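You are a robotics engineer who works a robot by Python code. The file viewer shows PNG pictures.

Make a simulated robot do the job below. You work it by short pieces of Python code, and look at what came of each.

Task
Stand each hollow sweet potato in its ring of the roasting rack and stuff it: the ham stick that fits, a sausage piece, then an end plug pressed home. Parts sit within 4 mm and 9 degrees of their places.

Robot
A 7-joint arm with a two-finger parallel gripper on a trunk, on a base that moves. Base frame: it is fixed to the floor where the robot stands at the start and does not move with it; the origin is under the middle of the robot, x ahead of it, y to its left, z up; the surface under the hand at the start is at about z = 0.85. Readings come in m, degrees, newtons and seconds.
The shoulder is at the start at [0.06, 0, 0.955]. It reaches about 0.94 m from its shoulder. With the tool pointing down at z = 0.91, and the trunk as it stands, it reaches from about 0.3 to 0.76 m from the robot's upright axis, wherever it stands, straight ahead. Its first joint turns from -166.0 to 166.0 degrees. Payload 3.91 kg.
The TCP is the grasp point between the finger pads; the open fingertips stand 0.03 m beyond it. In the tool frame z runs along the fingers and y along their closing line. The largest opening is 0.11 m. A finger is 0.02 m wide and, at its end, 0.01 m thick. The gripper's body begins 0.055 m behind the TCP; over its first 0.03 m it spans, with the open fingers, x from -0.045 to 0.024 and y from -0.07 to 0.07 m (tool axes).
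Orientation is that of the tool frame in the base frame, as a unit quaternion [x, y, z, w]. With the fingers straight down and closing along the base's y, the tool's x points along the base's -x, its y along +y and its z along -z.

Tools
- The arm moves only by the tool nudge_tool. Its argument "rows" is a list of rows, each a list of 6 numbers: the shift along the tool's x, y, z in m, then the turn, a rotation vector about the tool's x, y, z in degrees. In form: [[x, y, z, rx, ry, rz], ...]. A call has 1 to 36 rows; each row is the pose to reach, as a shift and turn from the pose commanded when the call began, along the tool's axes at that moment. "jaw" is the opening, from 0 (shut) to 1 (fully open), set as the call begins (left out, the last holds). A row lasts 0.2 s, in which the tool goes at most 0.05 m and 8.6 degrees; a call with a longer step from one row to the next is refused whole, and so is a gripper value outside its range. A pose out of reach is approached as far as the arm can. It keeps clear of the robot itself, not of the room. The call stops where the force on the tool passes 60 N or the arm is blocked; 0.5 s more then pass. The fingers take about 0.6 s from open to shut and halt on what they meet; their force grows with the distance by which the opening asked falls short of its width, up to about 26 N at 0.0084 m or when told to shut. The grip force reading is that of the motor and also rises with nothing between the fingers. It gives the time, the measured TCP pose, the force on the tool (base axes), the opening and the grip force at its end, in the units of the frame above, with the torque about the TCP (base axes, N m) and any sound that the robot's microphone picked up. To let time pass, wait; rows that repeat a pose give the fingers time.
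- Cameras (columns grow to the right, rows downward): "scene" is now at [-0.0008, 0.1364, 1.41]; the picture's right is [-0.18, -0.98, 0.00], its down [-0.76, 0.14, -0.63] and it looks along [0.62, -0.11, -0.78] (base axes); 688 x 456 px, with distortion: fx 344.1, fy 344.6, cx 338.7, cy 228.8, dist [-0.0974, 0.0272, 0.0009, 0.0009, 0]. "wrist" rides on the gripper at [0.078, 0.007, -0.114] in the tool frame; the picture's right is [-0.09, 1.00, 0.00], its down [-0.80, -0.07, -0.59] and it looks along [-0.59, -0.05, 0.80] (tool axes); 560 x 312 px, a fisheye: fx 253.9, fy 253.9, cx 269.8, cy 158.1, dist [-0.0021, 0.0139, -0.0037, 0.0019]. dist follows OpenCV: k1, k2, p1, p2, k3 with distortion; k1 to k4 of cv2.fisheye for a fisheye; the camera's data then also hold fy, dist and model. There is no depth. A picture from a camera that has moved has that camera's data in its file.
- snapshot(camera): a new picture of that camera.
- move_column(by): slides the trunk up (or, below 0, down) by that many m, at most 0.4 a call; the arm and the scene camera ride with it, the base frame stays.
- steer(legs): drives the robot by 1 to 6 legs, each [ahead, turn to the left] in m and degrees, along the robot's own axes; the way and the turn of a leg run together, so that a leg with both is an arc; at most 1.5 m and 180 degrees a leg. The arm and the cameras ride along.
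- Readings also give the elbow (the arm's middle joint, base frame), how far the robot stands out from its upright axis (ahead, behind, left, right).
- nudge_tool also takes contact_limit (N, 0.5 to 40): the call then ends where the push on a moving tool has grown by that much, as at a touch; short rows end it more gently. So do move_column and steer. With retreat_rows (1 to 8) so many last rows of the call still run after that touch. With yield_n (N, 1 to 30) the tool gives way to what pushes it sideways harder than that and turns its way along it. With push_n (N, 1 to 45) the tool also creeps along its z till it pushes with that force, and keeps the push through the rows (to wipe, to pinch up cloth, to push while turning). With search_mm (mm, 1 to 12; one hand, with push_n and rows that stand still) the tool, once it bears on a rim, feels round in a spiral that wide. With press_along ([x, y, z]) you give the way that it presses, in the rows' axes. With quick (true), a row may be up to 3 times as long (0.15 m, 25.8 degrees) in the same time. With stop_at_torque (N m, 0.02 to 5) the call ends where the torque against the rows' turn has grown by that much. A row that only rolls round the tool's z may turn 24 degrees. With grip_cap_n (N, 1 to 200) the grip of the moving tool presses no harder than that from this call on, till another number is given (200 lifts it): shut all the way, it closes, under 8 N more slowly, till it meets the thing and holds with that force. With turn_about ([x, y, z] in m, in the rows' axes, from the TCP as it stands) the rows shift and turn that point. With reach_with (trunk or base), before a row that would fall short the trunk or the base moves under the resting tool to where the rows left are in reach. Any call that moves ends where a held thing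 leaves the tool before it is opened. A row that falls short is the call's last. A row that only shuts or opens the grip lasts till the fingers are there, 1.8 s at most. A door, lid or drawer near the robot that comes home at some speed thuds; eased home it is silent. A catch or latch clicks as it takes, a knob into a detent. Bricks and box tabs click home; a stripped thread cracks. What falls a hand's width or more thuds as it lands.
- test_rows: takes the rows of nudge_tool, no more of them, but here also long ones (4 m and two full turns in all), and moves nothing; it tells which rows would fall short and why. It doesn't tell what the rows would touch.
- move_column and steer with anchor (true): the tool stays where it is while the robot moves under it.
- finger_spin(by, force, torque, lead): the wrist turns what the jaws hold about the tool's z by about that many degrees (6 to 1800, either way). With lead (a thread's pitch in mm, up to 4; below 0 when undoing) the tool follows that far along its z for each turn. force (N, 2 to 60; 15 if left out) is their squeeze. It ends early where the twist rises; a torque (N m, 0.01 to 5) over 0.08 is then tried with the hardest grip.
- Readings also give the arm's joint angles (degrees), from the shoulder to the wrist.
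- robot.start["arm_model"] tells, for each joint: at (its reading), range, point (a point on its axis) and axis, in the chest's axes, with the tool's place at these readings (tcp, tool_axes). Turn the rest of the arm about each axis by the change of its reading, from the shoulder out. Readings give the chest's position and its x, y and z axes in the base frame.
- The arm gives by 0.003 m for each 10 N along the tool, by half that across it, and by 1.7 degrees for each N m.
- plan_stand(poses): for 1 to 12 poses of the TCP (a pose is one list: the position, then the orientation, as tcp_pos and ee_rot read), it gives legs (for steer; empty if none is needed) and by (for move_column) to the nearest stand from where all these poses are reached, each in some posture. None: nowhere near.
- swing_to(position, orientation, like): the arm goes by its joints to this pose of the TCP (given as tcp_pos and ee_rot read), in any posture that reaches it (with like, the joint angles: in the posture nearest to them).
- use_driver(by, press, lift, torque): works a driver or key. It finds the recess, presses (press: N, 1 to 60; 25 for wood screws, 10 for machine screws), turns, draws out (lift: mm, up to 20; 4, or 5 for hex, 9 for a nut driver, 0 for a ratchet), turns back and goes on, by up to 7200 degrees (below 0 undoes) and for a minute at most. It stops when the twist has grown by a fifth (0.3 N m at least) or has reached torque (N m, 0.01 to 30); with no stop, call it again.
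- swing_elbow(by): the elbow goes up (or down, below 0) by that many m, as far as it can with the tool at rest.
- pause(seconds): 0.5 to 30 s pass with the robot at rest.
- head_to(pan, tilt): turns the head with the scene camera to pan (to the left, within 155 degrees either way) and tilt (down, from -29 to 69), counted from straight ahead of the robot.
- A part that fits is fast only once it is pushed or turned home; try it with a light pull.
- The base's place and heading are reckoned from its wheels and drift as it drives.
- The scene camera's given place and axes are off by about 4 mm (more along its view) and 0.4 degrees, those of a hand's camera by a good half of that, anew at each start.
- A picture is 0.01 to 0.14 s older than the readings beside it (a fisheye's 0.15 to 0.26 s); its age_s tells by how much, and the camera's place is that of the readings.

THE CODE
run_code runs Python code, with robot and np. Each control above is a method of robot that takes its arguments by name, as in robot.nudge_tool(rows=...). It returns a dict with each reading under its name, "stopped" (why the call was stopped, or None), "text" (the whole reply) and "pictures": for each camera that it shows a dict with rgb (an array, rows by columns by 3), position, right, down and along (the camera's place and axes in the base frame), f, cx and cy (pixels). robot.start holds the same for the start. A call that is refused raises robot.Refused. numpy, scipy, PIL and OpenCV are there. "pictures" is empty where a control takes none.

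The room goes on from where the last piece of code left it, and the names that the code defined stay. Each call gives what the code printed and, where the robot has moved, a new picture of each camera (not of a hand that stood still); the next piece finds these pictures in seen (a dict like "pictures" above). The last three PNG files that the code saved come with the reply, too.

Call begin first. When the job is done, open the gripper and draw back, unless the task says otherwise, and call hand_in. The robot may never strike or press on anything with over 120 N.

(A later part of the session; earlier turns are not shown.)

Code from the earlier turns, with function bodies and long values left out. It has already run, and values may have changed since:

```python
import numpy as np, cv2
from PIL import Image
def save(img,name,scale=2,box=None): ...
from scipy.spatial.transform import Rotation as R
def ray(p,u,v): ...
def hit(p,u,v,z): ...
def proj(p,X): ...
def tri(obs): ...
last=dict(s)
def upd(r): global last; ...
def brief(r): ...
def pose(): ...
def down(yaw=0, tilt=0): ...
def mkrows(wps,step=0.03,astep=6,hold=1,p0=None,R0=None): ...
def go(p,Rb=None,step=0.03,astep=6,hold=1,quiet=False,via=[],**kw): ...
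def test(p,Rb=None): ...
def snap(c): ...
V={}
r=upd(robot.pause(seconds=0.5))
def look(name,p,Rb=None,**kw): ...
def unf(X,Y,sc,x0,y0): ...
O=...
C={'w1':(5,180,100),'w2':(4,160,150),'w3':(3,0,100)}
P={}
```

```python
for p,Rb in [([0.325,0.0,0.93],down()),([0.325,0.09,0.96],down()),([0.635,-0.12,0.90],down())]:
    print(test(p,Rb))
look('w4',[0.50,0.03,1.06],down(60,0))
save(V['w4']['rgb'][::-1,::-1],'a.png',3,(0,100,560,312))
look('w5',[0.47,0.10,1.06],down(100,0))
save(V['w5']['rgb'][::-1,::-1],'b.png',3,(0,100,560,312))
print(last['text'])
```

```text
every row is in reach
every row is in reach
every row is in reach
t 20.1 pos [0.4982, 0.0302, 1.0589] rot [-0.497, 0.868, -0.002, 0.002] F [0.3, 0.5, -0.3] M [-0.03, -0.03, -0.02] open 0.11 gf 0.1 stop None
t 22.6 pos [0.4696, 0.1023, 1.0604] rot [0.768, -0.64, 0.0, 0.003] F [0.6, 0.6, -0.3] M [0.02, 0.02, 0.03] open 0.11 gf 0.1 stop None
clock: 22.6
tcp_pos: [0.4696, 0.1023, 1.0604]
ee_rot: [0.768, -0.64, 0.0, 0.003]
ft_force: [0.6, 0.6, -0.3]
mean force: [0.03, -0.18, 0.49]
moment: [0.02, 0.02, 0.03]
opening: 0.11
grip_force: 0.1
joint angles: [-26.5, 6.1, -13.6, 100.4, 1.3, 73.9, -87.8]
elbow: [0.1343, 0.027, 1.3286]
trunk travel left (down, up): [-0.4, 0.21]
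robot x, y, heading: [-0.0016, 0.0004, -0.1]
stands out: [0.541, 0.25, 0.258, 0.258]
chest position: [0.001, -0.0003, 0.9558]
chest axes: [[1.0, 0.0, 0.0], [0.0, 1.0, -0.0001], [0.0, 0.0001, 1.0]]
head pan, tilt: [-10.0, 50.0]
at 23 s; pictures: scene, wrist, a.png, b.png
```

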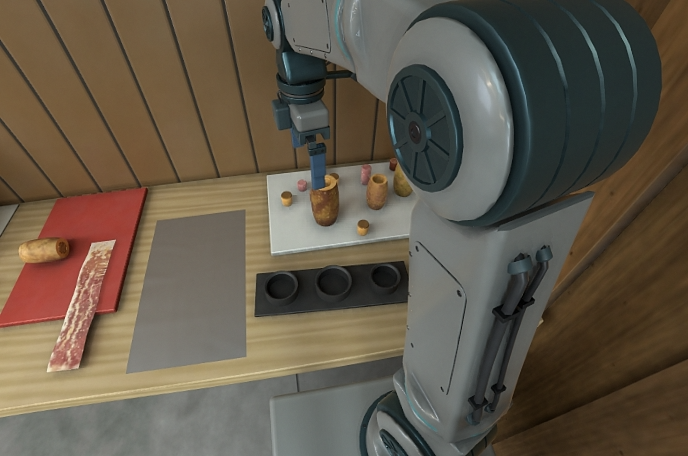

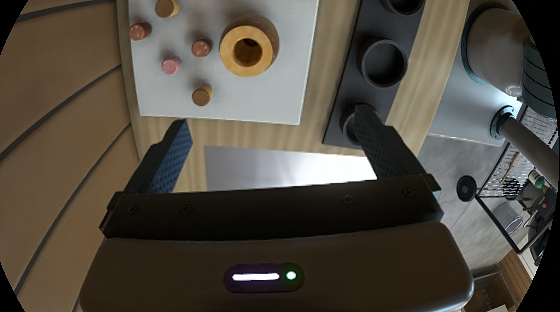

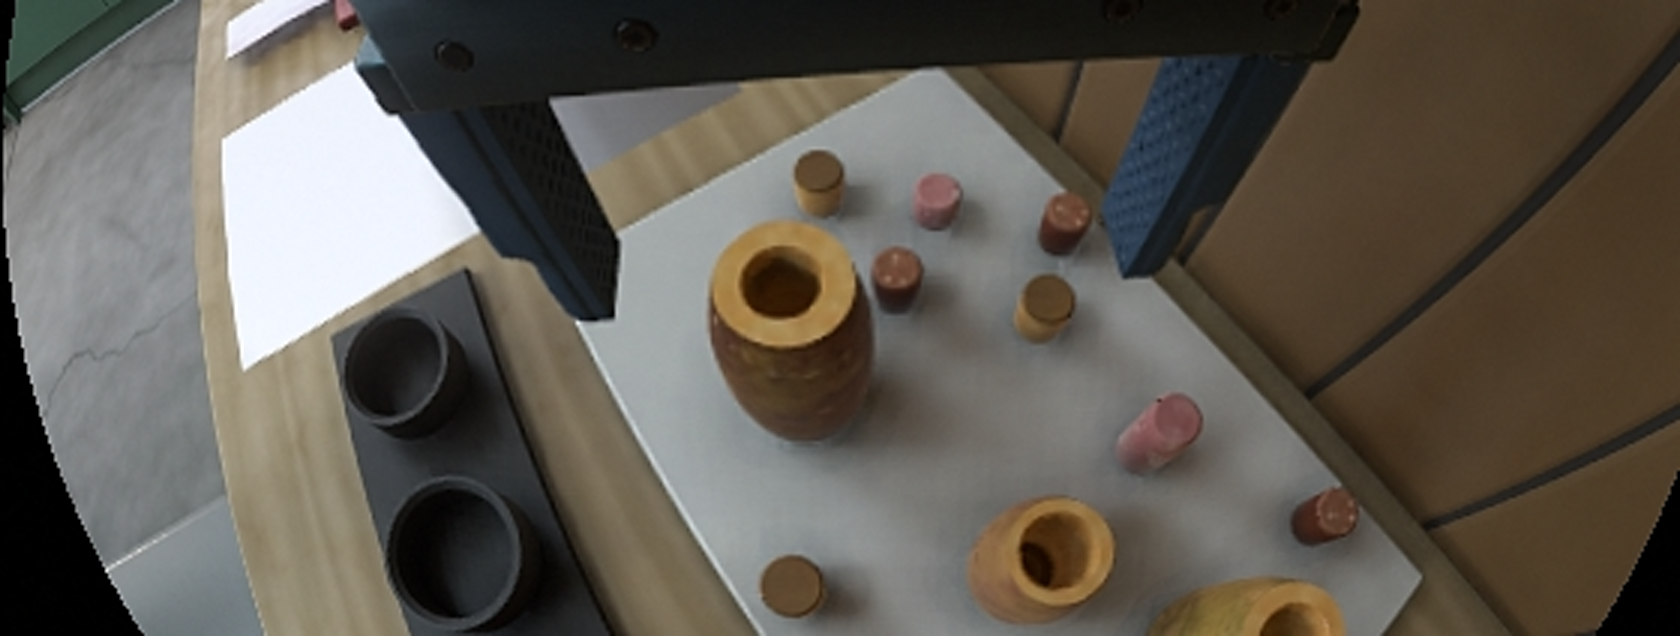

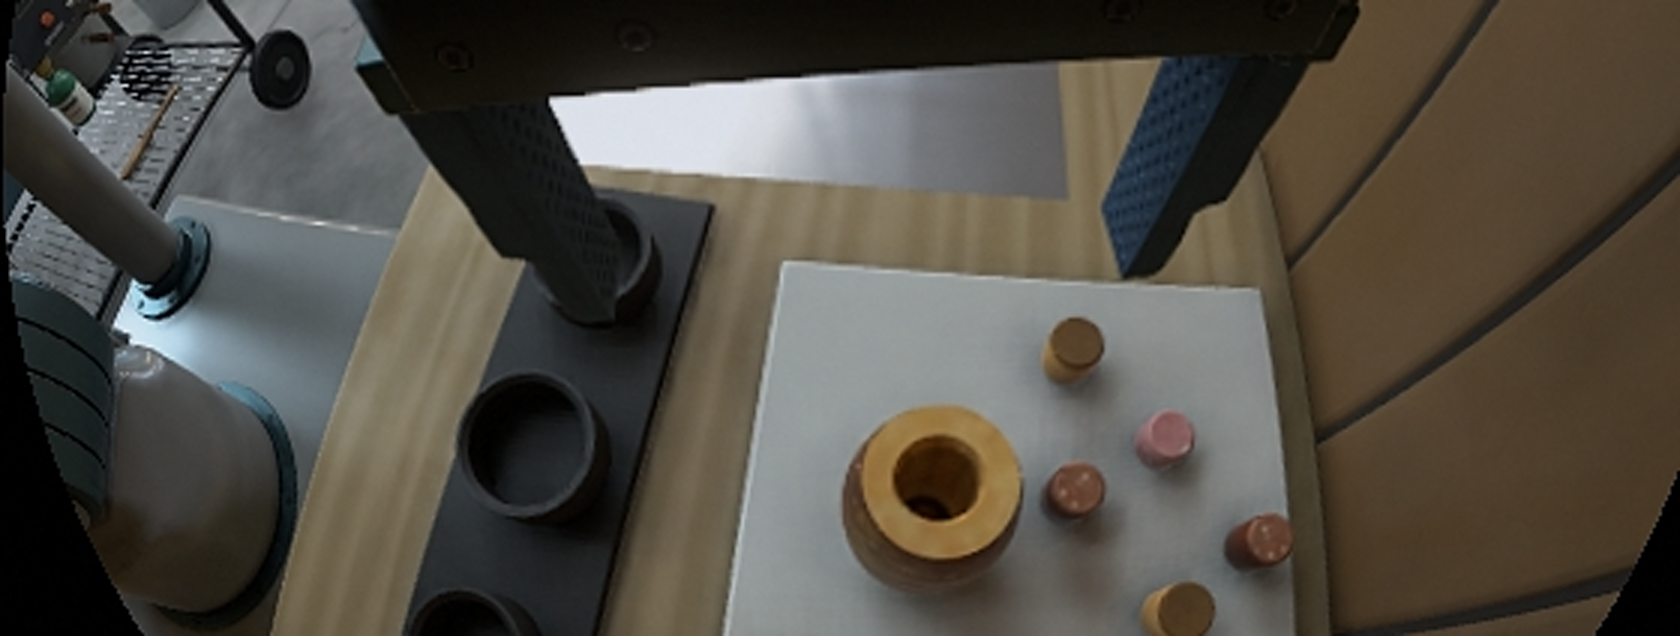

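```python
look('w6',[0.52,-0.04,1.06],down(0,0))
save(V['w6']['rgb'][::-1,::-1],'a.png',3,(0,100,560,312))
look('w7',[0.50,-0.05,1.06],down(-70,0))
save(V['w7']['rgb'][::-1,::-1],'b.png',3,(0,100,560,312))
look('w8',[0.42,-0.01,1.06],down(-100,0))
save(V['w8']['rgb'][::-1,::-1],'c.png',3,(0,100,560,312))
print(last['text'])
```

```text
t 26.9 pos [0.5206, -0.0434, 1.06] rot [0.001, 1.0, 0.003, -0.001] F [-0.3, -0.2, 0.4] M [0.01, 0.01, 0.0] open 0.11 gf 0.0 stop None
t 30.3 pos [0.5003, -0.0495, 1.0587] rot [0.573, 0.819, -0.001, 0.001] F [0.0, 0.5, 1.1] M [-0.01, 0.02, -0.02] open 0.11 gf 0.1 stop None
t 32.5 pos [0.4198, -0.0086, 1.0606] rot [0.765, 0.644, 0.0, 0.001] F [-0.6, -0.8, -0.4] M [0.01, -0.02, 0.0] open 0.11 gf 0.1 stop None
clock: 32.5
tcp_pos: [0.4198, -0.0086, 1.0606]
ee_rot: [0.765, 0.644, 0.0, 0.001]
ft_force: [-0.6, -0.8, -0.4]
mean force: [0.02, -0.06, 0.06]
moment: [0.01, -0.02, 0.0]
opening: 0.11
grip_force: 0.1
joint angles: [-36.7, -4.4, -35.9, 111.4, -2.9, 72.1, 101.6]
elbow: [0.0741, -0.0168, 1.3376]
trunk travel left (down, up): [-0.4, 0.21]
robot x, y, heading: [-0.0016, 0.0004, -0.1]
stands out: [0.49, 0.25, 0.258, 0.258]
chest position: [0.001, -0.0003, 0.956]
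chest axes: [[1.0, 0.0, 0.0], [0.0, 1.0, -0.0001], [0.0, 0.0001, 1.0]]
head pan, tilt: [-10.0, 50.0]
at 33 s; pictures: scene, wrist, a.png, b.png, c.png
```

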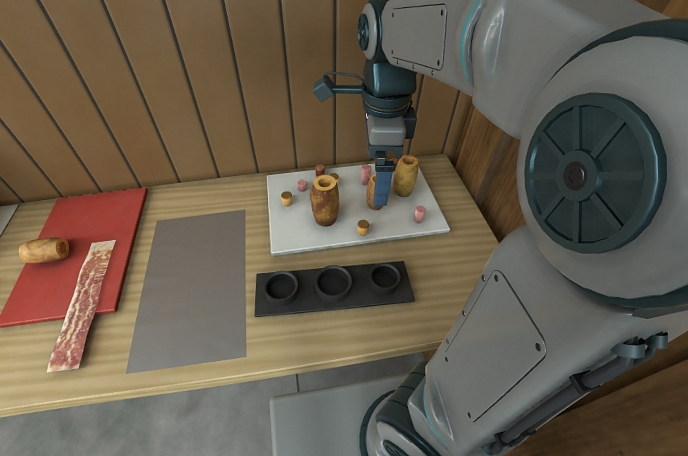

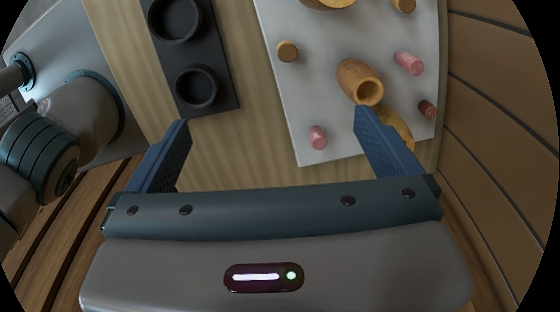

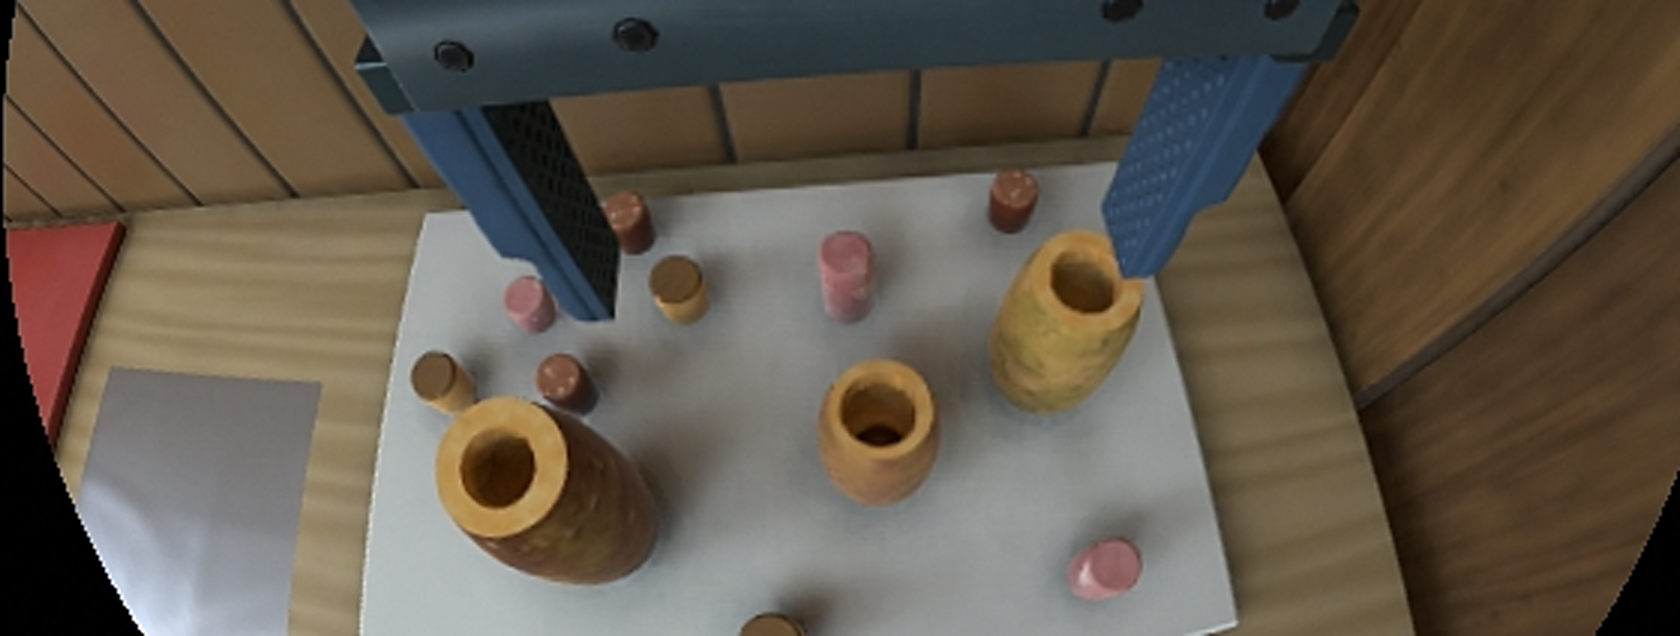

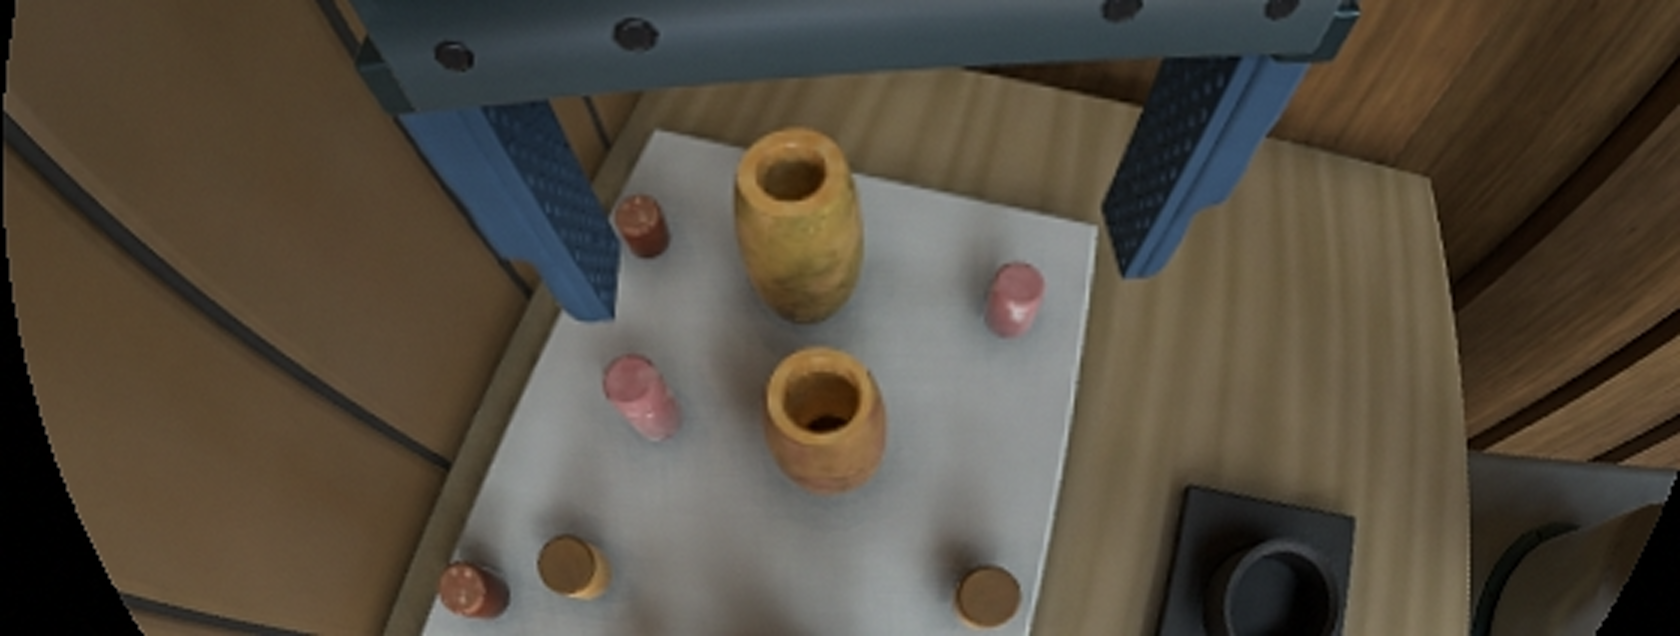

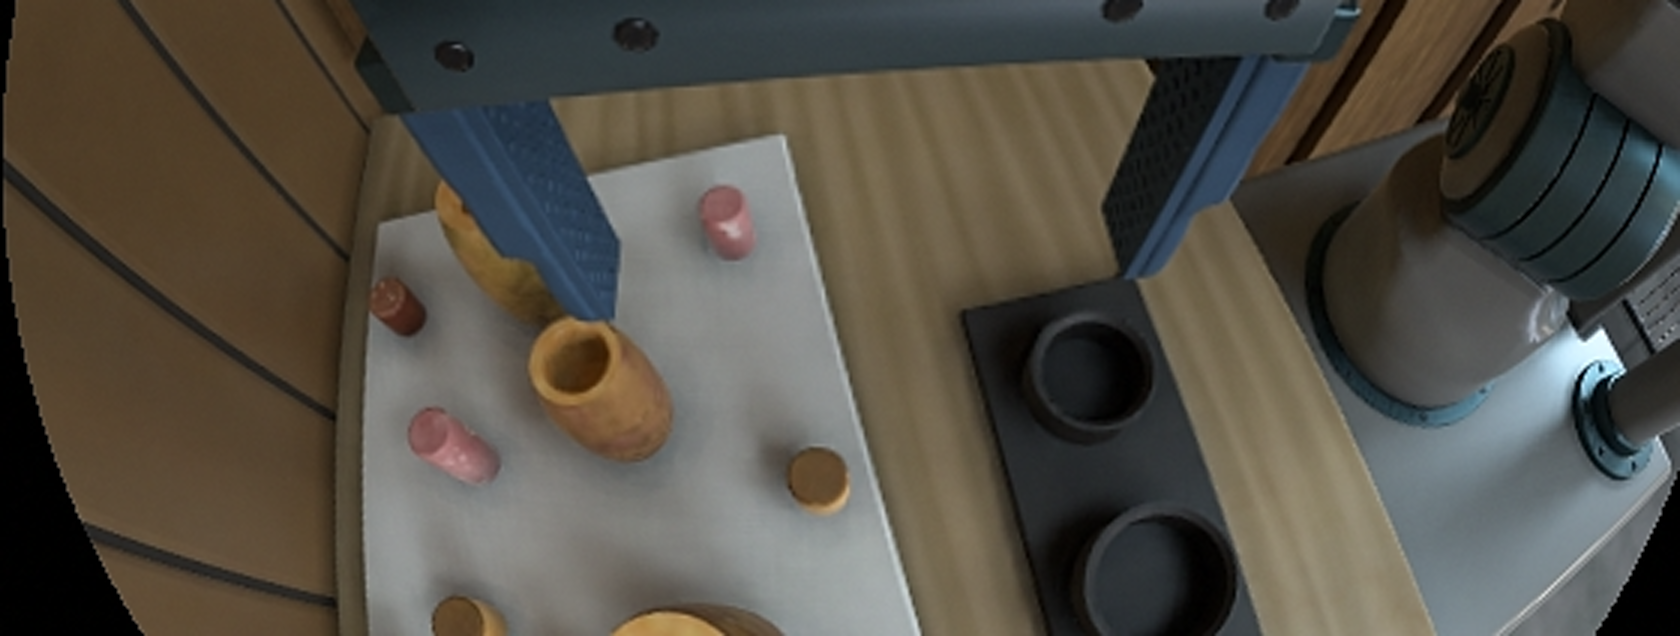

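```python
look('w9',[0.34,0.045,1.00],down(0,0))
save(V['w9']['rgb'][::-1,::-1],'a.png',3,(0,100,560,312))
look('w10',[0.34,0.135,1.00],down(0,0))
save(V['w10']['rgb'][::-1,::-1],'b.png',3,(0,100,560,312))
O.update({
 'w4':dict(PA=(782,284),PB=(1055,549),G1=(819,171),G2=(1050,297),G3=(792,586),H1=(938,191),H3=(1178,416),S1=(898,267),S2=(1067,212),S3=(1336,511),ttr=(1422,577)),
 'w5':dict(PA=(936,478),G1=(1077,341),H1=(1168,434),S1=(1078,487),S2=(1269,537),tbl=(784,262),ttl=(1258,289)),
 'w6':dict(PA=(498,466),PB=(878,409),PC=(1083,280),G1=(435,375),G2=(676,279),H1=(526,297),H3=(847,253),H2=(1117,564),S1=(561,377),S3=(1015,187),ttl=(426,213),tbr=(1237,623)),
 'w7':dict(PB=(820,400),PC=(790,173),G2=(566,564),G3=(988,595),H2=(1021,283),H3=(629,378),S2=(463,586),S3=(638,214),ttr=(657,130),tbr=(1096,227)),
 'w8':dict(PB=(574,360),G3=(817,476),H2=(724,205),H3=(430,431),S3=(388,296),ttr=(379,224),tbr=(783,136))})
for k in ['w4','w5','w6','w7','w8','w9','w10']: C[k]=(3,0,100)
from scipy.optimize import least_squares
def corr(p,c):
    q=dict(p);M=np.stack([p['right'],p['down'],p['along']],1)
    U,_,Vt=np.linalg.svd(M);M=U@Vt
    M2=M@R.from_rotvec(c[3:6]).as_matrix()
    q['position']=np.array(p['position'])+M@c[:3];q['right'],q['down'],q['along']=M2.T
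    return q
names=sorted({n for k in O for n in O[k]})
X0=np.array([tri([(V[k],*unf(*O[k][n],*C[k])) for k in O if n in O[k]])[0] for n in names])
def res(x):
    c=x[:6];X=x[6:].reshape(-1,3);out=[]
    for k in O:
        q=corr(V[k],c)
        ns=list(O[k]);uv=proj(q,X[[names.index(n) for n in ns]])
        out+=list((uv-np.array([unf(*O[k][n],*C[k]) for n in ns])).ravel())
    return np.r_[out,c[:3]/0.003*0.3,c[3:]/0.005*0.3]
x0=np.r_[np.zeros(6),X0.ravel()]
print('rms before',np.sqrt(np.mean(res(x0)**2)))
sol=least_squares(res,x0,x_scale=0.001)
print('rms after',np.sqrt(np.mean(sol.fun**2)),sol.x[:3]*1000,np.degrees(sol.x[3:6]))
cov=np.linalg.inv(sol.jac.T@sol.jac)*0.3**2;print(np.sqrt(np.diag(cov))[:6]*1000)
CC=sol.x[:6]
for n,X in zip(names,sol.x[6:].reshape(-1,3)): P[n]=X;print(n,X)
i=0
for k in O:
    m=2*len(O[k]);print(k,sol.fun[i:i+m].reshape(-1,2).mean(0),np.abs(sol.fun[i:i+m]).max());i+=m
```

```text
t 37.0 pos [0.3397, 0.0434, 1.0013] rot [0.002, 1.0, 0.001, 0.0] F [-0.9, -0.6, -0.3] M [0.0, 0.0, 0.01] open 0.11 gf 0.1 stop None
t 38.9 pos [0.3409, 0.1364, 1.0005] rot [-0.002, 1.0, 0.0, -0.001] F [0.1, 0.4, 0.9] M [0.01, 0.0, -0.01] open 0.11 gf 0.0 stop None
rms before 0.8277354450512514
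rms after 0.49264255932482853 [-0.6704  0.4805 -2.7851] [0.1368 0.0676 0.3064]
[0.2907 0.4379 0.4996 1.0177 0.8538 0.9588]
G1 [0.5529 0.1472 0.8877]
G2 [0.5951 0.0351 0.8881]
G3 [0.4427 0.0003 0.8862]
H1 [0.5934 0.1089 0.8817]
H2 [ 0.4562 -0.1273  0.8927]
H3 [ 0.5908 -0.0394  0.9089]
PA [0.4928 0.0705 0.9639]
PB [ 0.5148 -0.0444  0.9392]
PC [ 0.5468 -0.1175  0.9528]
S1 [0.5527 0.0857 0.8854]
S2 [0.6314 0.0616 0.89  ]
S3 [ 0.6273 -0.1187  0.8897]
tbl [0.4218 0.1917 0.8571]
tbr [ 0.4198 -0.1876  0.8564]
ttl [0.6545 0.1863 0.8667]
ttr [ 0.6527 -0.1822  0.8659]
w1 [ 0.4463 -0.1057] 1.2545859671801907
w2 [0.2208 0.29  ] 0.9401193482709687
w3 [-0.3779  0.116 ] 1.354540466348766
w4 [-0.5815 -0.0926] 1.410740863819285
w5 [ 0.2647 -0.0872] 0.587390640649744
w6 [ 0.3031 -0.3168] 0.9899332689807636
w7 [ 0.4519 -0.1358] 1.3108096194494863
w8 [-0.9169  0.4749] 1.5687594078079314
at 39 s; pictures: scene, wrist, a.png, b.png
```

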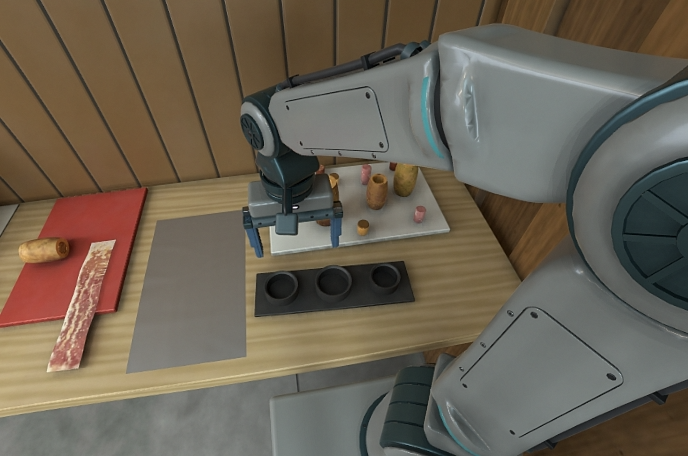

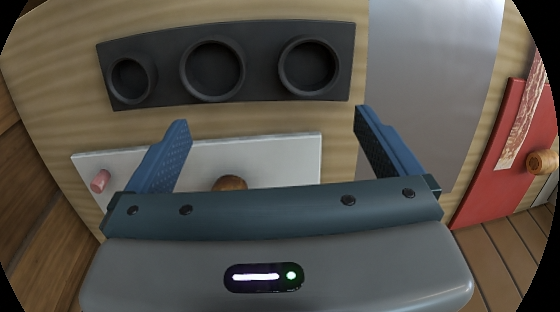

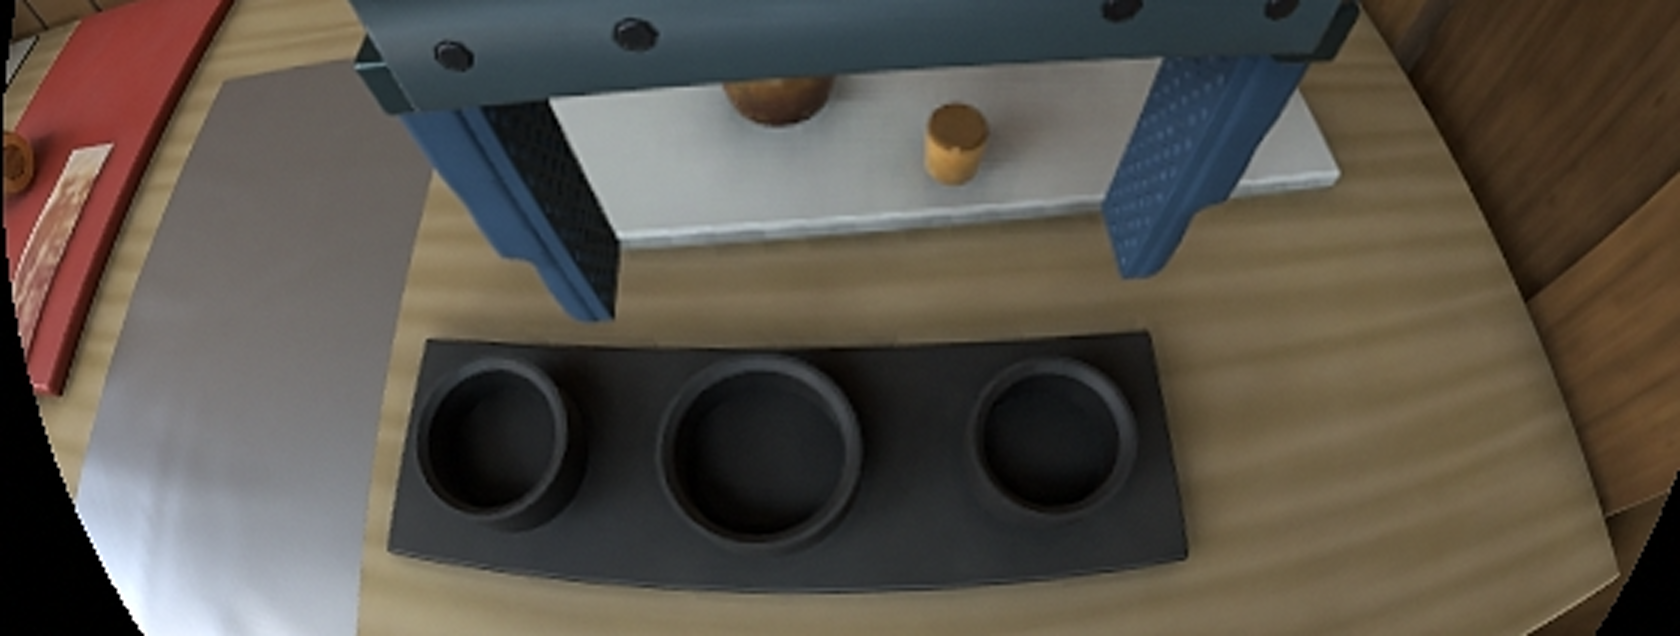

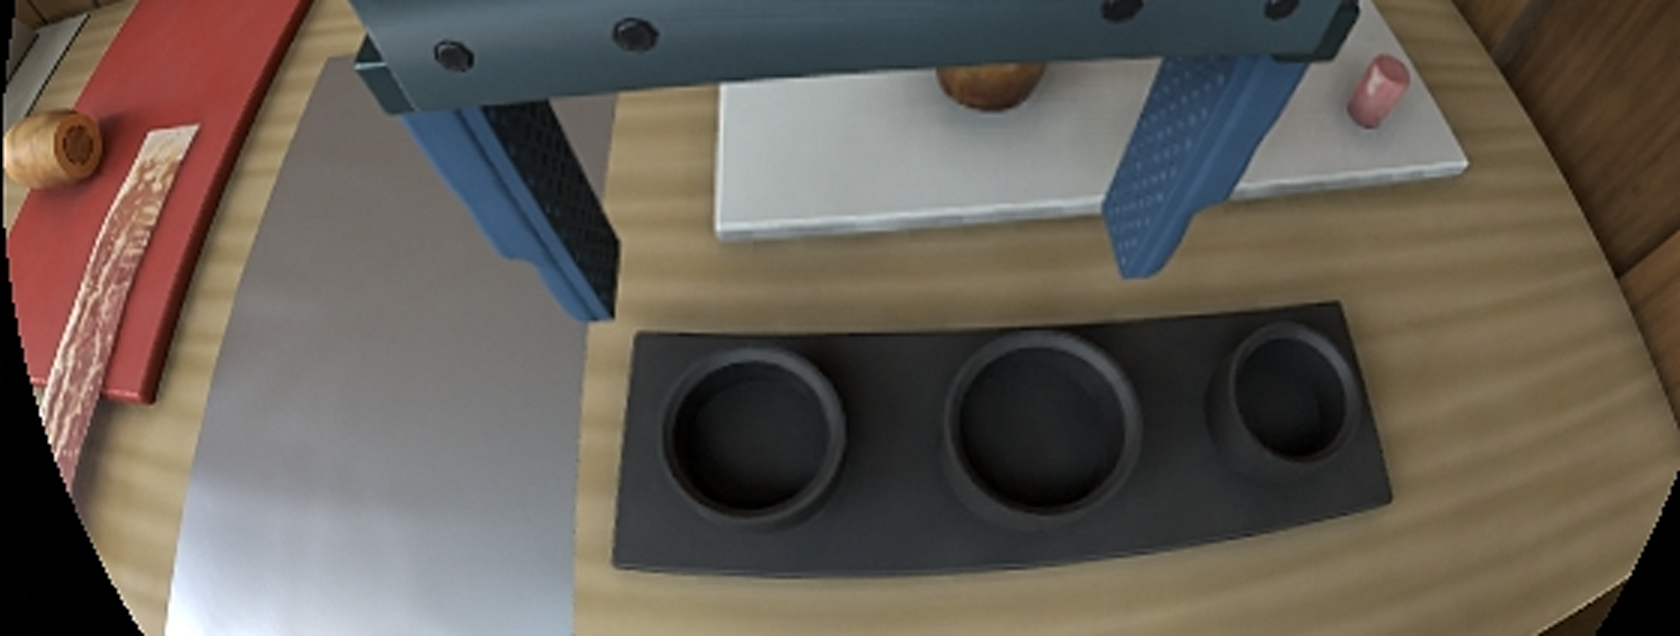

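```python
O['w9']=dict(G3=(958,125),tbr=(1338,174),kfl=(428,340),kfr=(1148,332),knl=(390,548),knr=(1187,554))
O['w10']=dict(H2=(1391,72),tbl=(717,230),tbr=(1467,161),kfl=(637,333),kfr=(1339,302),knl=(614,562),knr=(1392,498))
O['w4'].update(kfl=(467,270),knl=(332,337));O['w5'].update(kfl=(713,204));O['w7'].update(kfr=(1187,487),knr=(1355,518));O['w8'].update(kfr=(963,311))
O['w1'].update(kfr=(935,825))
names=sorted({n for k in O for n in O[k]})
X0=np.array([tri([(V[k],*unf(*O[k][n],*C[k])) for k in O if n in O[k]])[0] for n in names])
def corr(p,c):
    q=dict(p);M=np.stack([p['right'],p['down'],p['along']],1)
    U,_,Vt=np.linalg.svd(M);M=U@Vt
    M2=M@R.from_rotvec(c[3:6]).as_matrix()
    q['position']=np.array(p['position'])+M@c[:3];q['right'],q['down'],q['along']=M2.T
    if len(c)>6:
        q['f']=p['f']*(1+c[6]);q['fy']=p['fy']*(1+c[6]);q['cx']=p['cx']+c[7]*250;q['cy']=p['cy']+c[8]*250
        q['dist']=np.array(p['dist'])+[c[9],0,0,0]
    return q
def BA(sig_int,sig_view=(1e-6,1e-6)):
    ks=list(O);nv=len(ks)
    def res(x):
        c=x[:10];dv=x[10:10+6*nv].reshape(nv,6);X=x[10+6*nv:].reshape(-1,3);out=[]
        for i,k in enumerate(ks):
            q=corr(corr(V[k],c),dv[i])
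            ns=list(O[k]);uv=proj(q,X[[names.index(n) for n in ns]])
            out+=list((uv-np.array([unf(*O[k][n],*C[k]) for n in ns])).ravel())
        return np.r_[out,c[:3]/0.003*0.3,c[3:6]/0.005*0.3,c[6:]/np.array(sig_int)*0.3,(dv[:,:3]/sig_view[0]*.3).ravel(),(dv[:,3:]/sig_view[1]*.3).ravel()]
    x0=np.r_[np.zeros(10+6*nv),X0.ravel()]
    sol=least_squares(res,x0,x_scale=0.001)
    no=sum(2*len(O[k]) for k in O)
    print('rms',np.sqrt(np.mean(sol.fun[:no]**2)),'cost',sol.cost,sol.x[:3]*1000,np.degrees(sol.x[3:6]),sol.x[6:10]*[1,250,250,1])
    X=dict(zip(names,sol.x[10+6*nv:].reshape(-1,3)))
    return sol.x[:10],X,sol.x[10:10+6*nv].reshape(nv,6)
for si,sv in [([1e-6]*4,(1e-6,1e-6)),([.02,.02,.02,1e-6],(1e-6,1e-6)),([.02,.02,.02,.02],(1e-6,1e-6)),([1e-6]*4,(5e-4,2e-3)),([.02,.02,.02,.02],(5e-4,2e-3))]:
    c,X,dv=BA(si,sv)
    print({n:X[n].round(4).tolist() for n in ['tbl','tbr','ttl','ttr','kfl','kfr','knl','knr','G1','G2','G3','S1','S2','S3']})
print(dv*1000)
```

```text
rms 0.49423085744477574 cost 24.247770691693443 [-0.7677 -0.1857 -2.1044] [0.0812 0.1421 0.2127] [ 0.  0. -0. -0.]
{'tbl': [0.4216, 0.1907, 0.8581], 'tbr': [0.4205, -0.1856, 0.8588], 'ttl': [0.6544, 0.187, 0.8656], 'ttr': [0.6524, -0.1811, 0.8661], 'kfl': [0.379, 0.2212, 0.856], 'kfr': [0.3606, -0.0652, 0.8551], 'knl': [0.2918, 0.2255, 0.8585], 'knr': [0.274, -0.0586, 0.8578], 'G1': [0.5527, 0.1474, 0.887], 'G2': [0.595, 0.0354, 0.8876], 'G3': [0.4428, 0.0004, 0.8867], 'S1': [0.5526, 0.086, 0.8845], 'S2': [0.6309, 0.0618, 0.8901], 'S3': [0.6273, -0.1181, 0.8894]}
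rms 0.4871562074788621 cost 23.71469226899096 [-0.6168  0.546  -4.5157] [-0.0364  0.3557  0.2464] [ 0.0073  1.1038  1.0762 -0.    ]
{'tbl': [0.4216, 0.1906, 0.858], 'tbr': [0.4206, -0.1858, 0.8581], 'ttl': [0.6555, 0.1878, 0.8636], 'ttr': [0.6516, -0.1804, 0.8668], 'kfl': [0.3792, 0.2213, 0.8557], 'kfr': [0.3606, -0.0653, 0.8549], 'knl': [0.2919, 0.2261, 0.8574], 'knr': [0.274, -0.0588, 0.8574], 'G1': [0.5528, 0.1474, 0.8868], 'G2': [0.5951, 0.0353, 0.8873], 'G3': [0.4428, 0.0004, 0.8868], 'S1': [0.5527, 0.086, 0.8845], 'S2': [0.6309, 0.0618, 0.89], 'S3': [0.6271, -0.1181, 0.8895]}
rms 0.48535102451590334 cost 23.577262436179737 [-0.6638  0.3992 -4.792 ] [-0.0131  0.3985  0.2544] [ 0.0092  1.2607  0.8535 -0.0033]
{'tbl': [0.4217, 0.1906, 0.8581], 'tbr': [0.4205, -0.1858, 0.8582], 'ttl': [0.6553, 0.1877, 0.8638], 'ttr': [0.6522, -0.1813, 0.8659], 'kfl': [0.3792, 0.2213, 0.8557], 'kfr': [0.3607, -0.0653, 0.8549], 'knl': [0.2918, 0.226, 0.8576], 'knr': [0.2739, -0.0587, 0.8577], 'G1': [0.5527, 0.1473, 0.8871], 'G2': [0.5951, 0.0354, 0.8873], 'G3': [0.4428, 0.0004, 0.8868], 'S1': [0.5527, 0.0859, 0.8847], 'S2': [0.6309, 0.0618, 0.8901], 'S3': [0.627, -0.1181, 0.8896]}
rms 0.2734361461372111 cost 8.583026056080667 [-0.6023 -0.643  -0.3988] [0.1821 0.1524 0.1518] [ 0.  0.  0. -0.]
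{'tbl': [0.4214, 0.191, 0.856], 'tbr': [0.4207, -0.1852, 0.8573], 'ttl': [0.6512, 0.1846, 0.8682], 'ttr': [0.6562, -0.1847, 0.8589], 'kfl': [0.3789, 0.2219, 0.853], 'kfr': [0.3607, -0.0652, 0.853], 'knl': [0.2916, 0.2266, 0.8547], 'knr': [0.274, -0.0594, 0.8548], 'G1': [0.5526, 0.1474, 0.8856], 'G2': [0.5952, 0.0356, 0.8859], 'G3': [0.4428, 0.0002, 0.8847], 'S1': [0.5523, 0.0857, 0.8841], 'S2': [0.6326, 0.0625, 0.8857], 'S3': [0.6279, -0.1183, 0.8867]}
rms 0.2703427599852311 cost 8.38384763112165 [-0.5097 -0.522  -0.857 ] [-0.0233  0.3373  0.1878] [ 0.005   0.9706  1.4546 -0.0019]
{'tbl': [0.4214, 0.1906, 0.8554], 'tbr': [0.4205, -0.185, 0.8561], 'ttl': [0.6511, 0.1844, 0.8667], 'ttr': [0.6561, -0.185, 0.857], 'kfl': [0.3791, 0.2216, 0.852], 'kfr': [0.3608, -0.0651, 0.8523], 'knl': [0.2917, 0.2265, 0.8534], 'knr': [0.2741, -0.0592, 0.8541], 'G1': [0.5524, 0.1471, 0.8849], 'G2': [0.595, 0.0356, 0.8851], 'G3': [0.4427, 0.0002, 0.8841], 'S1': [0.5522, 0.0856, 0.8834], 'S2': [0.6323, 0.0624, 0.8848], 'S3': [0.6275, -0.1182, 0.8858]}
[[-0.0058 -0.0609  0.8129 -0.8137  0.8706  0.9708]
 [ 0.2418  0.1614  0.1111 -0.0604  0.2632  0.79  ]
 [-0.157   0.5792 -0.9248 -0.9864 -1.4132 -0.4482]
 [-0.2547  0.1548 -0.6068  0.2881 -1.6761  1.112 ]
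 [ 0.0375  0.0214  0.1137  0.9201  0.606   1.4564]
 [ 0.169  -0.515   0.1027  0.0456  1.8163  1.248 ]
 [ 0.1567  0.0367 -0.1199  1.3745  1.7718 -1.9908]
 [-0.3136 -0.0427  0.5363 -1.4527 -1.6034 -0.49  ]
 [-0.044  -0.088  -0.2632  0.7846 -1.108  -1.5565]
 [ 0.1561 -0.2613  0.2141 -0.1647  1.4146 -0.5673]]
at 39 s; pictures: none, as the robot has not moved
```

```python
CC,X,dv=BA([1e-6]*4,(5e-4,2e-3))
CC=CC[:6]; P.update(X)
Q={k:corr(corr(V[k],CC),dv[i]) for i,k in enumerate(O)}
for n in X: print(n,X[n])
from scipy.ndimage import map_coordinates, gaussian_filter
def samp(p,Xw,order=3):
    uv=proj(p,Xw.reshape(-1,3));img=p['rgb'].astype(float)
    out=np.stack([map_coordinates(img[...,c],[uv[:,1],uv[:,0]],order=order,mode='constant') for c in range(3)],-1)
    return out.reshape(Xw.shape[:-1]+(3,))
def rect(p,c,half=0.04,n=400,gain=1.,gamma=1.):
    t=np.linspace(half,-half,n);xx,yy=np.meshgrid(t,t,indexing='ij')
    Xw=np.stack([c[0]+xx,c[1]+yy,np.full_like(xx,c[2])],-1)
    im=np.clip(samp(p,Xw)*gain/255,0,1)**gamma*255
    return np.ascontiguousarray(im.astype(np.uint8))
def circ(im,r,half,col=(0,255,0),off=(0,0)):
    n=im.shape[0];k=(n-1)/(2*half)
    for a in np.arange(0,360,12):
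        x=off[0]+r*np.cos(np.radians(a));y=off[1]+r*np.sin(np.radians(a))
        cv2.circle(im,(int(round((n-1)/2-y*k)),int(round((n-1)/2-x*k))),1,col,-1)
    return im
def tile(ims,w,name):
    ims=list(ims)
    while len(ims)%w: ims.append(np.zeros_like(ims[0]))
    Image.fromarray(np.vstack([np.hstack(ims[i:i+w]) for i in range(0,len(ims),w)])).save(name)
Rg={'R1':dict(w9=(493,438),w10=(754,433),w4=(398,366)),'R2':dict(w9=(760,450),w10=(1044,422),w5=(527,441),w4=(454,549)),'R3':dict(w9=(1053,436),w10=(1293,393),w8=(1092,370))}
for n in Rg:
    P[n],e=tri([(Q[k],*unf(*Rg[n][k],*C[k])) for k in Rg[n]]);print(n,P[n],e)
tile([circ(circ(rect(Q[k],P[n],gain=2.5),0.025,0.04),0.03,0.04,(255,0,0)) for k in ['w9','w10'] for n in Rg],3,'a.png')
tile([circ(circ(rect(Q[k],P[n],0.03),0.012,0.03),0.02,0.03,(255,0,0)) for n,k in [('PA','w3'),('PB','w6'),('PC','w6'),('PA','w5'),('PB','w7'),('PC','w7')]],3,'b.png')
tile([circ(rect(Q[k],P[n],0.02,300),0.01,0.02) for n,k in [('G1','w3'),('G2','w3'),('G3','w3'),('H1','w3'),('H2','w6'),('H3','w6'),('S1','w3'),('S2','w2'),('S3','w6')]],3,'c.png')
```

```text
rms 0.2734361461372111 cost 8.583026056080667 [-0.6023 -0.643  -0.3988] [0.1821 0.1524 0.1518] [ 0.  0.  0. -0.]
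G1 [0.5526 0.1474 0.8856]
G2 [0.5952 0.0356 0.8859]
G3 [0.4428 0.0002 0.8847]
H1 [0.5932 0.1092 0.8796]
H2 [ 0.4566 -0.1268  0.8905]
H3 [ 0.5908 -0.0389  0.9069]
PA [0.4927 0.0706 0.962 ]
PB [ 0.5151 -0.0441  0.9368]
PC [ 0.5466 -0.1157  0.9525]
S1 [0.5523 0.0857 0.8841]
S2 [0.6326 0.0625 0.8857]
S3 [ 0.6279 -0.1183  0.8867]
kfl [0.3789 0.2219 0.853 ]
kfr [ 0.3607 -0.0652  0.853 ]
knl [0.2916 0.2266 0.8547]
knr [ 0.274  -0.0594  0.8548]
tbl [0.4214 0.191  0.856 ]
tbr [ 0.4207 -0.1852  0.8573]
ttl [0.6512 0.1846 0.8682]
ttr [ 0.6562 -0.1847  0.8589]
R1 [0.332 0.175 0.874] [[-0.0, 0.3], [0.6, 0.2], [0.1, -0.5]]
R2 [0.3265 0.0812 0.8754] [[0.9, 0.6], [0.7, 0.1], [0.1, -0.2], [0.0, -1.1]]
R3 [ 0.321  -0.0141  0.8743] [[-0.1, 0.1], [0.2, -0.1], [-0.1, 0.1]]
at 39 s; pictures: a.png, b.png, c.png
```

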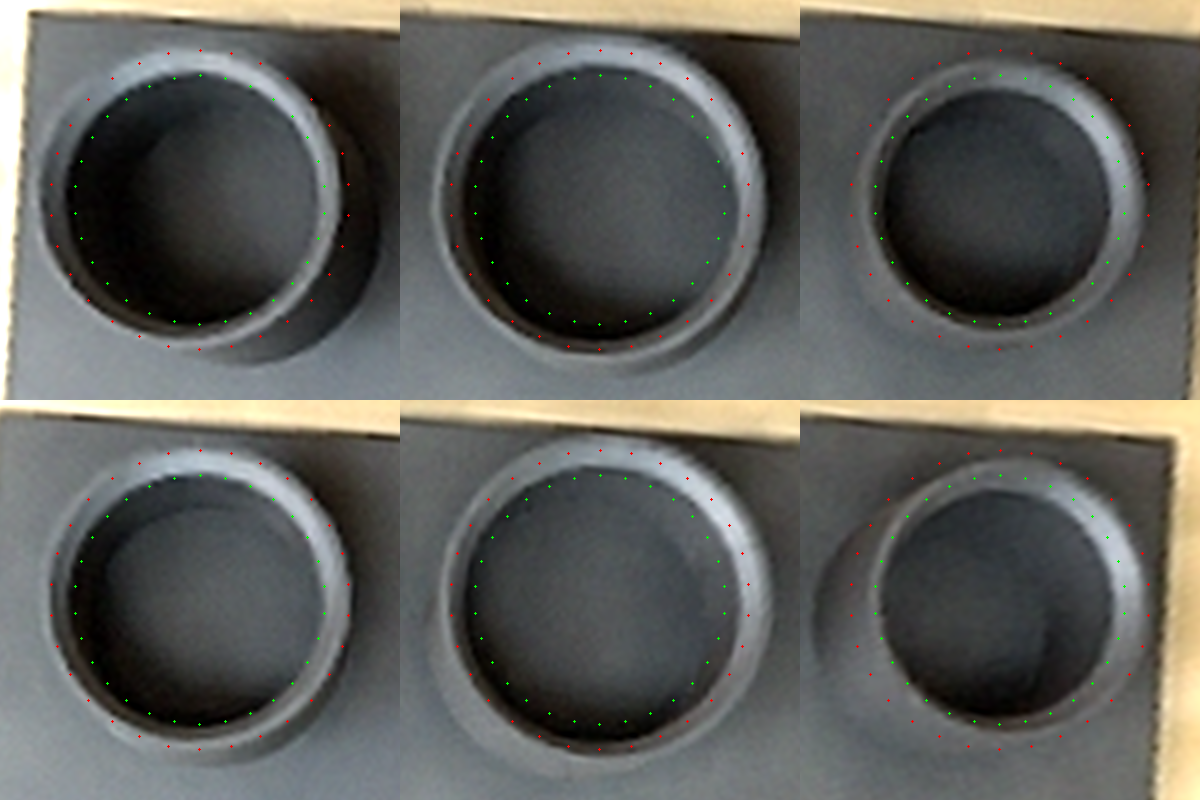

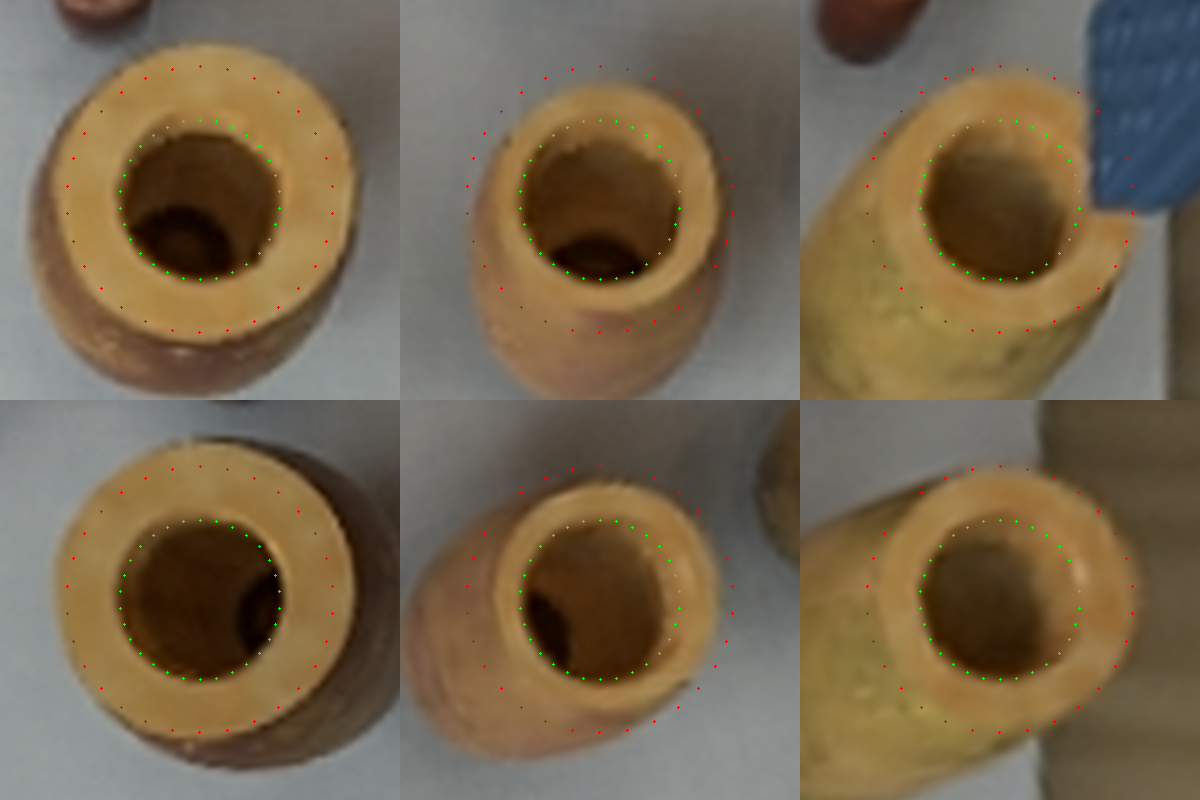

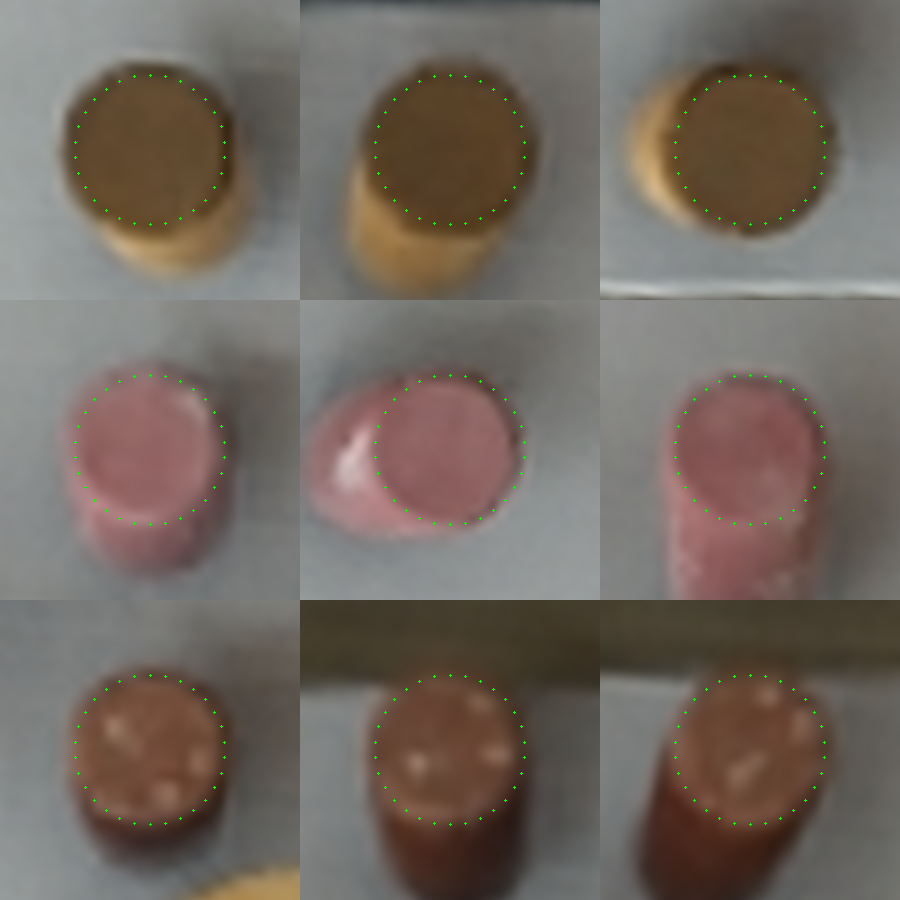

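```python
def side(p,c,z0,z1,half=0.04,k=5000):
    # picture on a vertical plane through c, facing the camera
    d=np.array(c[:2])-np.array(p['position'][:2]);d/=np.linalg.norm(d);e=np.array([d[1],-d[0],0])
    zs=np.arange(z1,z0,-1/k);ts=np.arange(-half,half,1/k)
    Xw=np.array([c[0],c[1],0])+ts[None,:,None]*e+zs[:,None,None]*np.array([0,0,1.])
    im=np.ascontiguousarray(np.clip(samp(p,Xw),0,255).astype(np.uint8))
    for t in np.arange(-0.03,0.031,0.01):
        for z in np.arange(np.ceil(z0*100)/100,z1,0.01):
            cv2.circle(im,(int(round((t+half)*k)),int(round((z1-z)*k))),1,(0,255,0) if abs(t)>1e-6 else (255,0,0),-1)
    return im
tile([side(Q['w1'],P['PA'],0.83,0.98),side(Q['w1'],P['PB'],0.83,0.98),side(Q['w7'],P['PC'],0.83,0.98)],3,'a.png')
def toolpt(p,xyz):
    pos,Rr=p['tcp'];return pos+Rr.apply(xyz)
p=corr(V['w9'],CC)
im=cv2.resize(p['rgb'],None,fx=6,fy=6,interpolation=cv2.INTER_CUBIC)
for x in(-0.01,0.01):
  for y in(-0.055,0.055,-0.065,0.065):
    for z in (0.03,0.0):
        u,v=proj(p,toolpt(p,[x,y,z]))[0];cv2.circle(im,(int((u+.5)*6),int((v+.5)*6)),3,(255,0,0) if z else (0,255,0),-1)
Image.fromarray(np.ascontiguousarray(im[80*6:210*6,130*6:430*6][::-1,::-1])).save('b.png')
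```

```text
at 39 s; pictures: a.png, b.png
```

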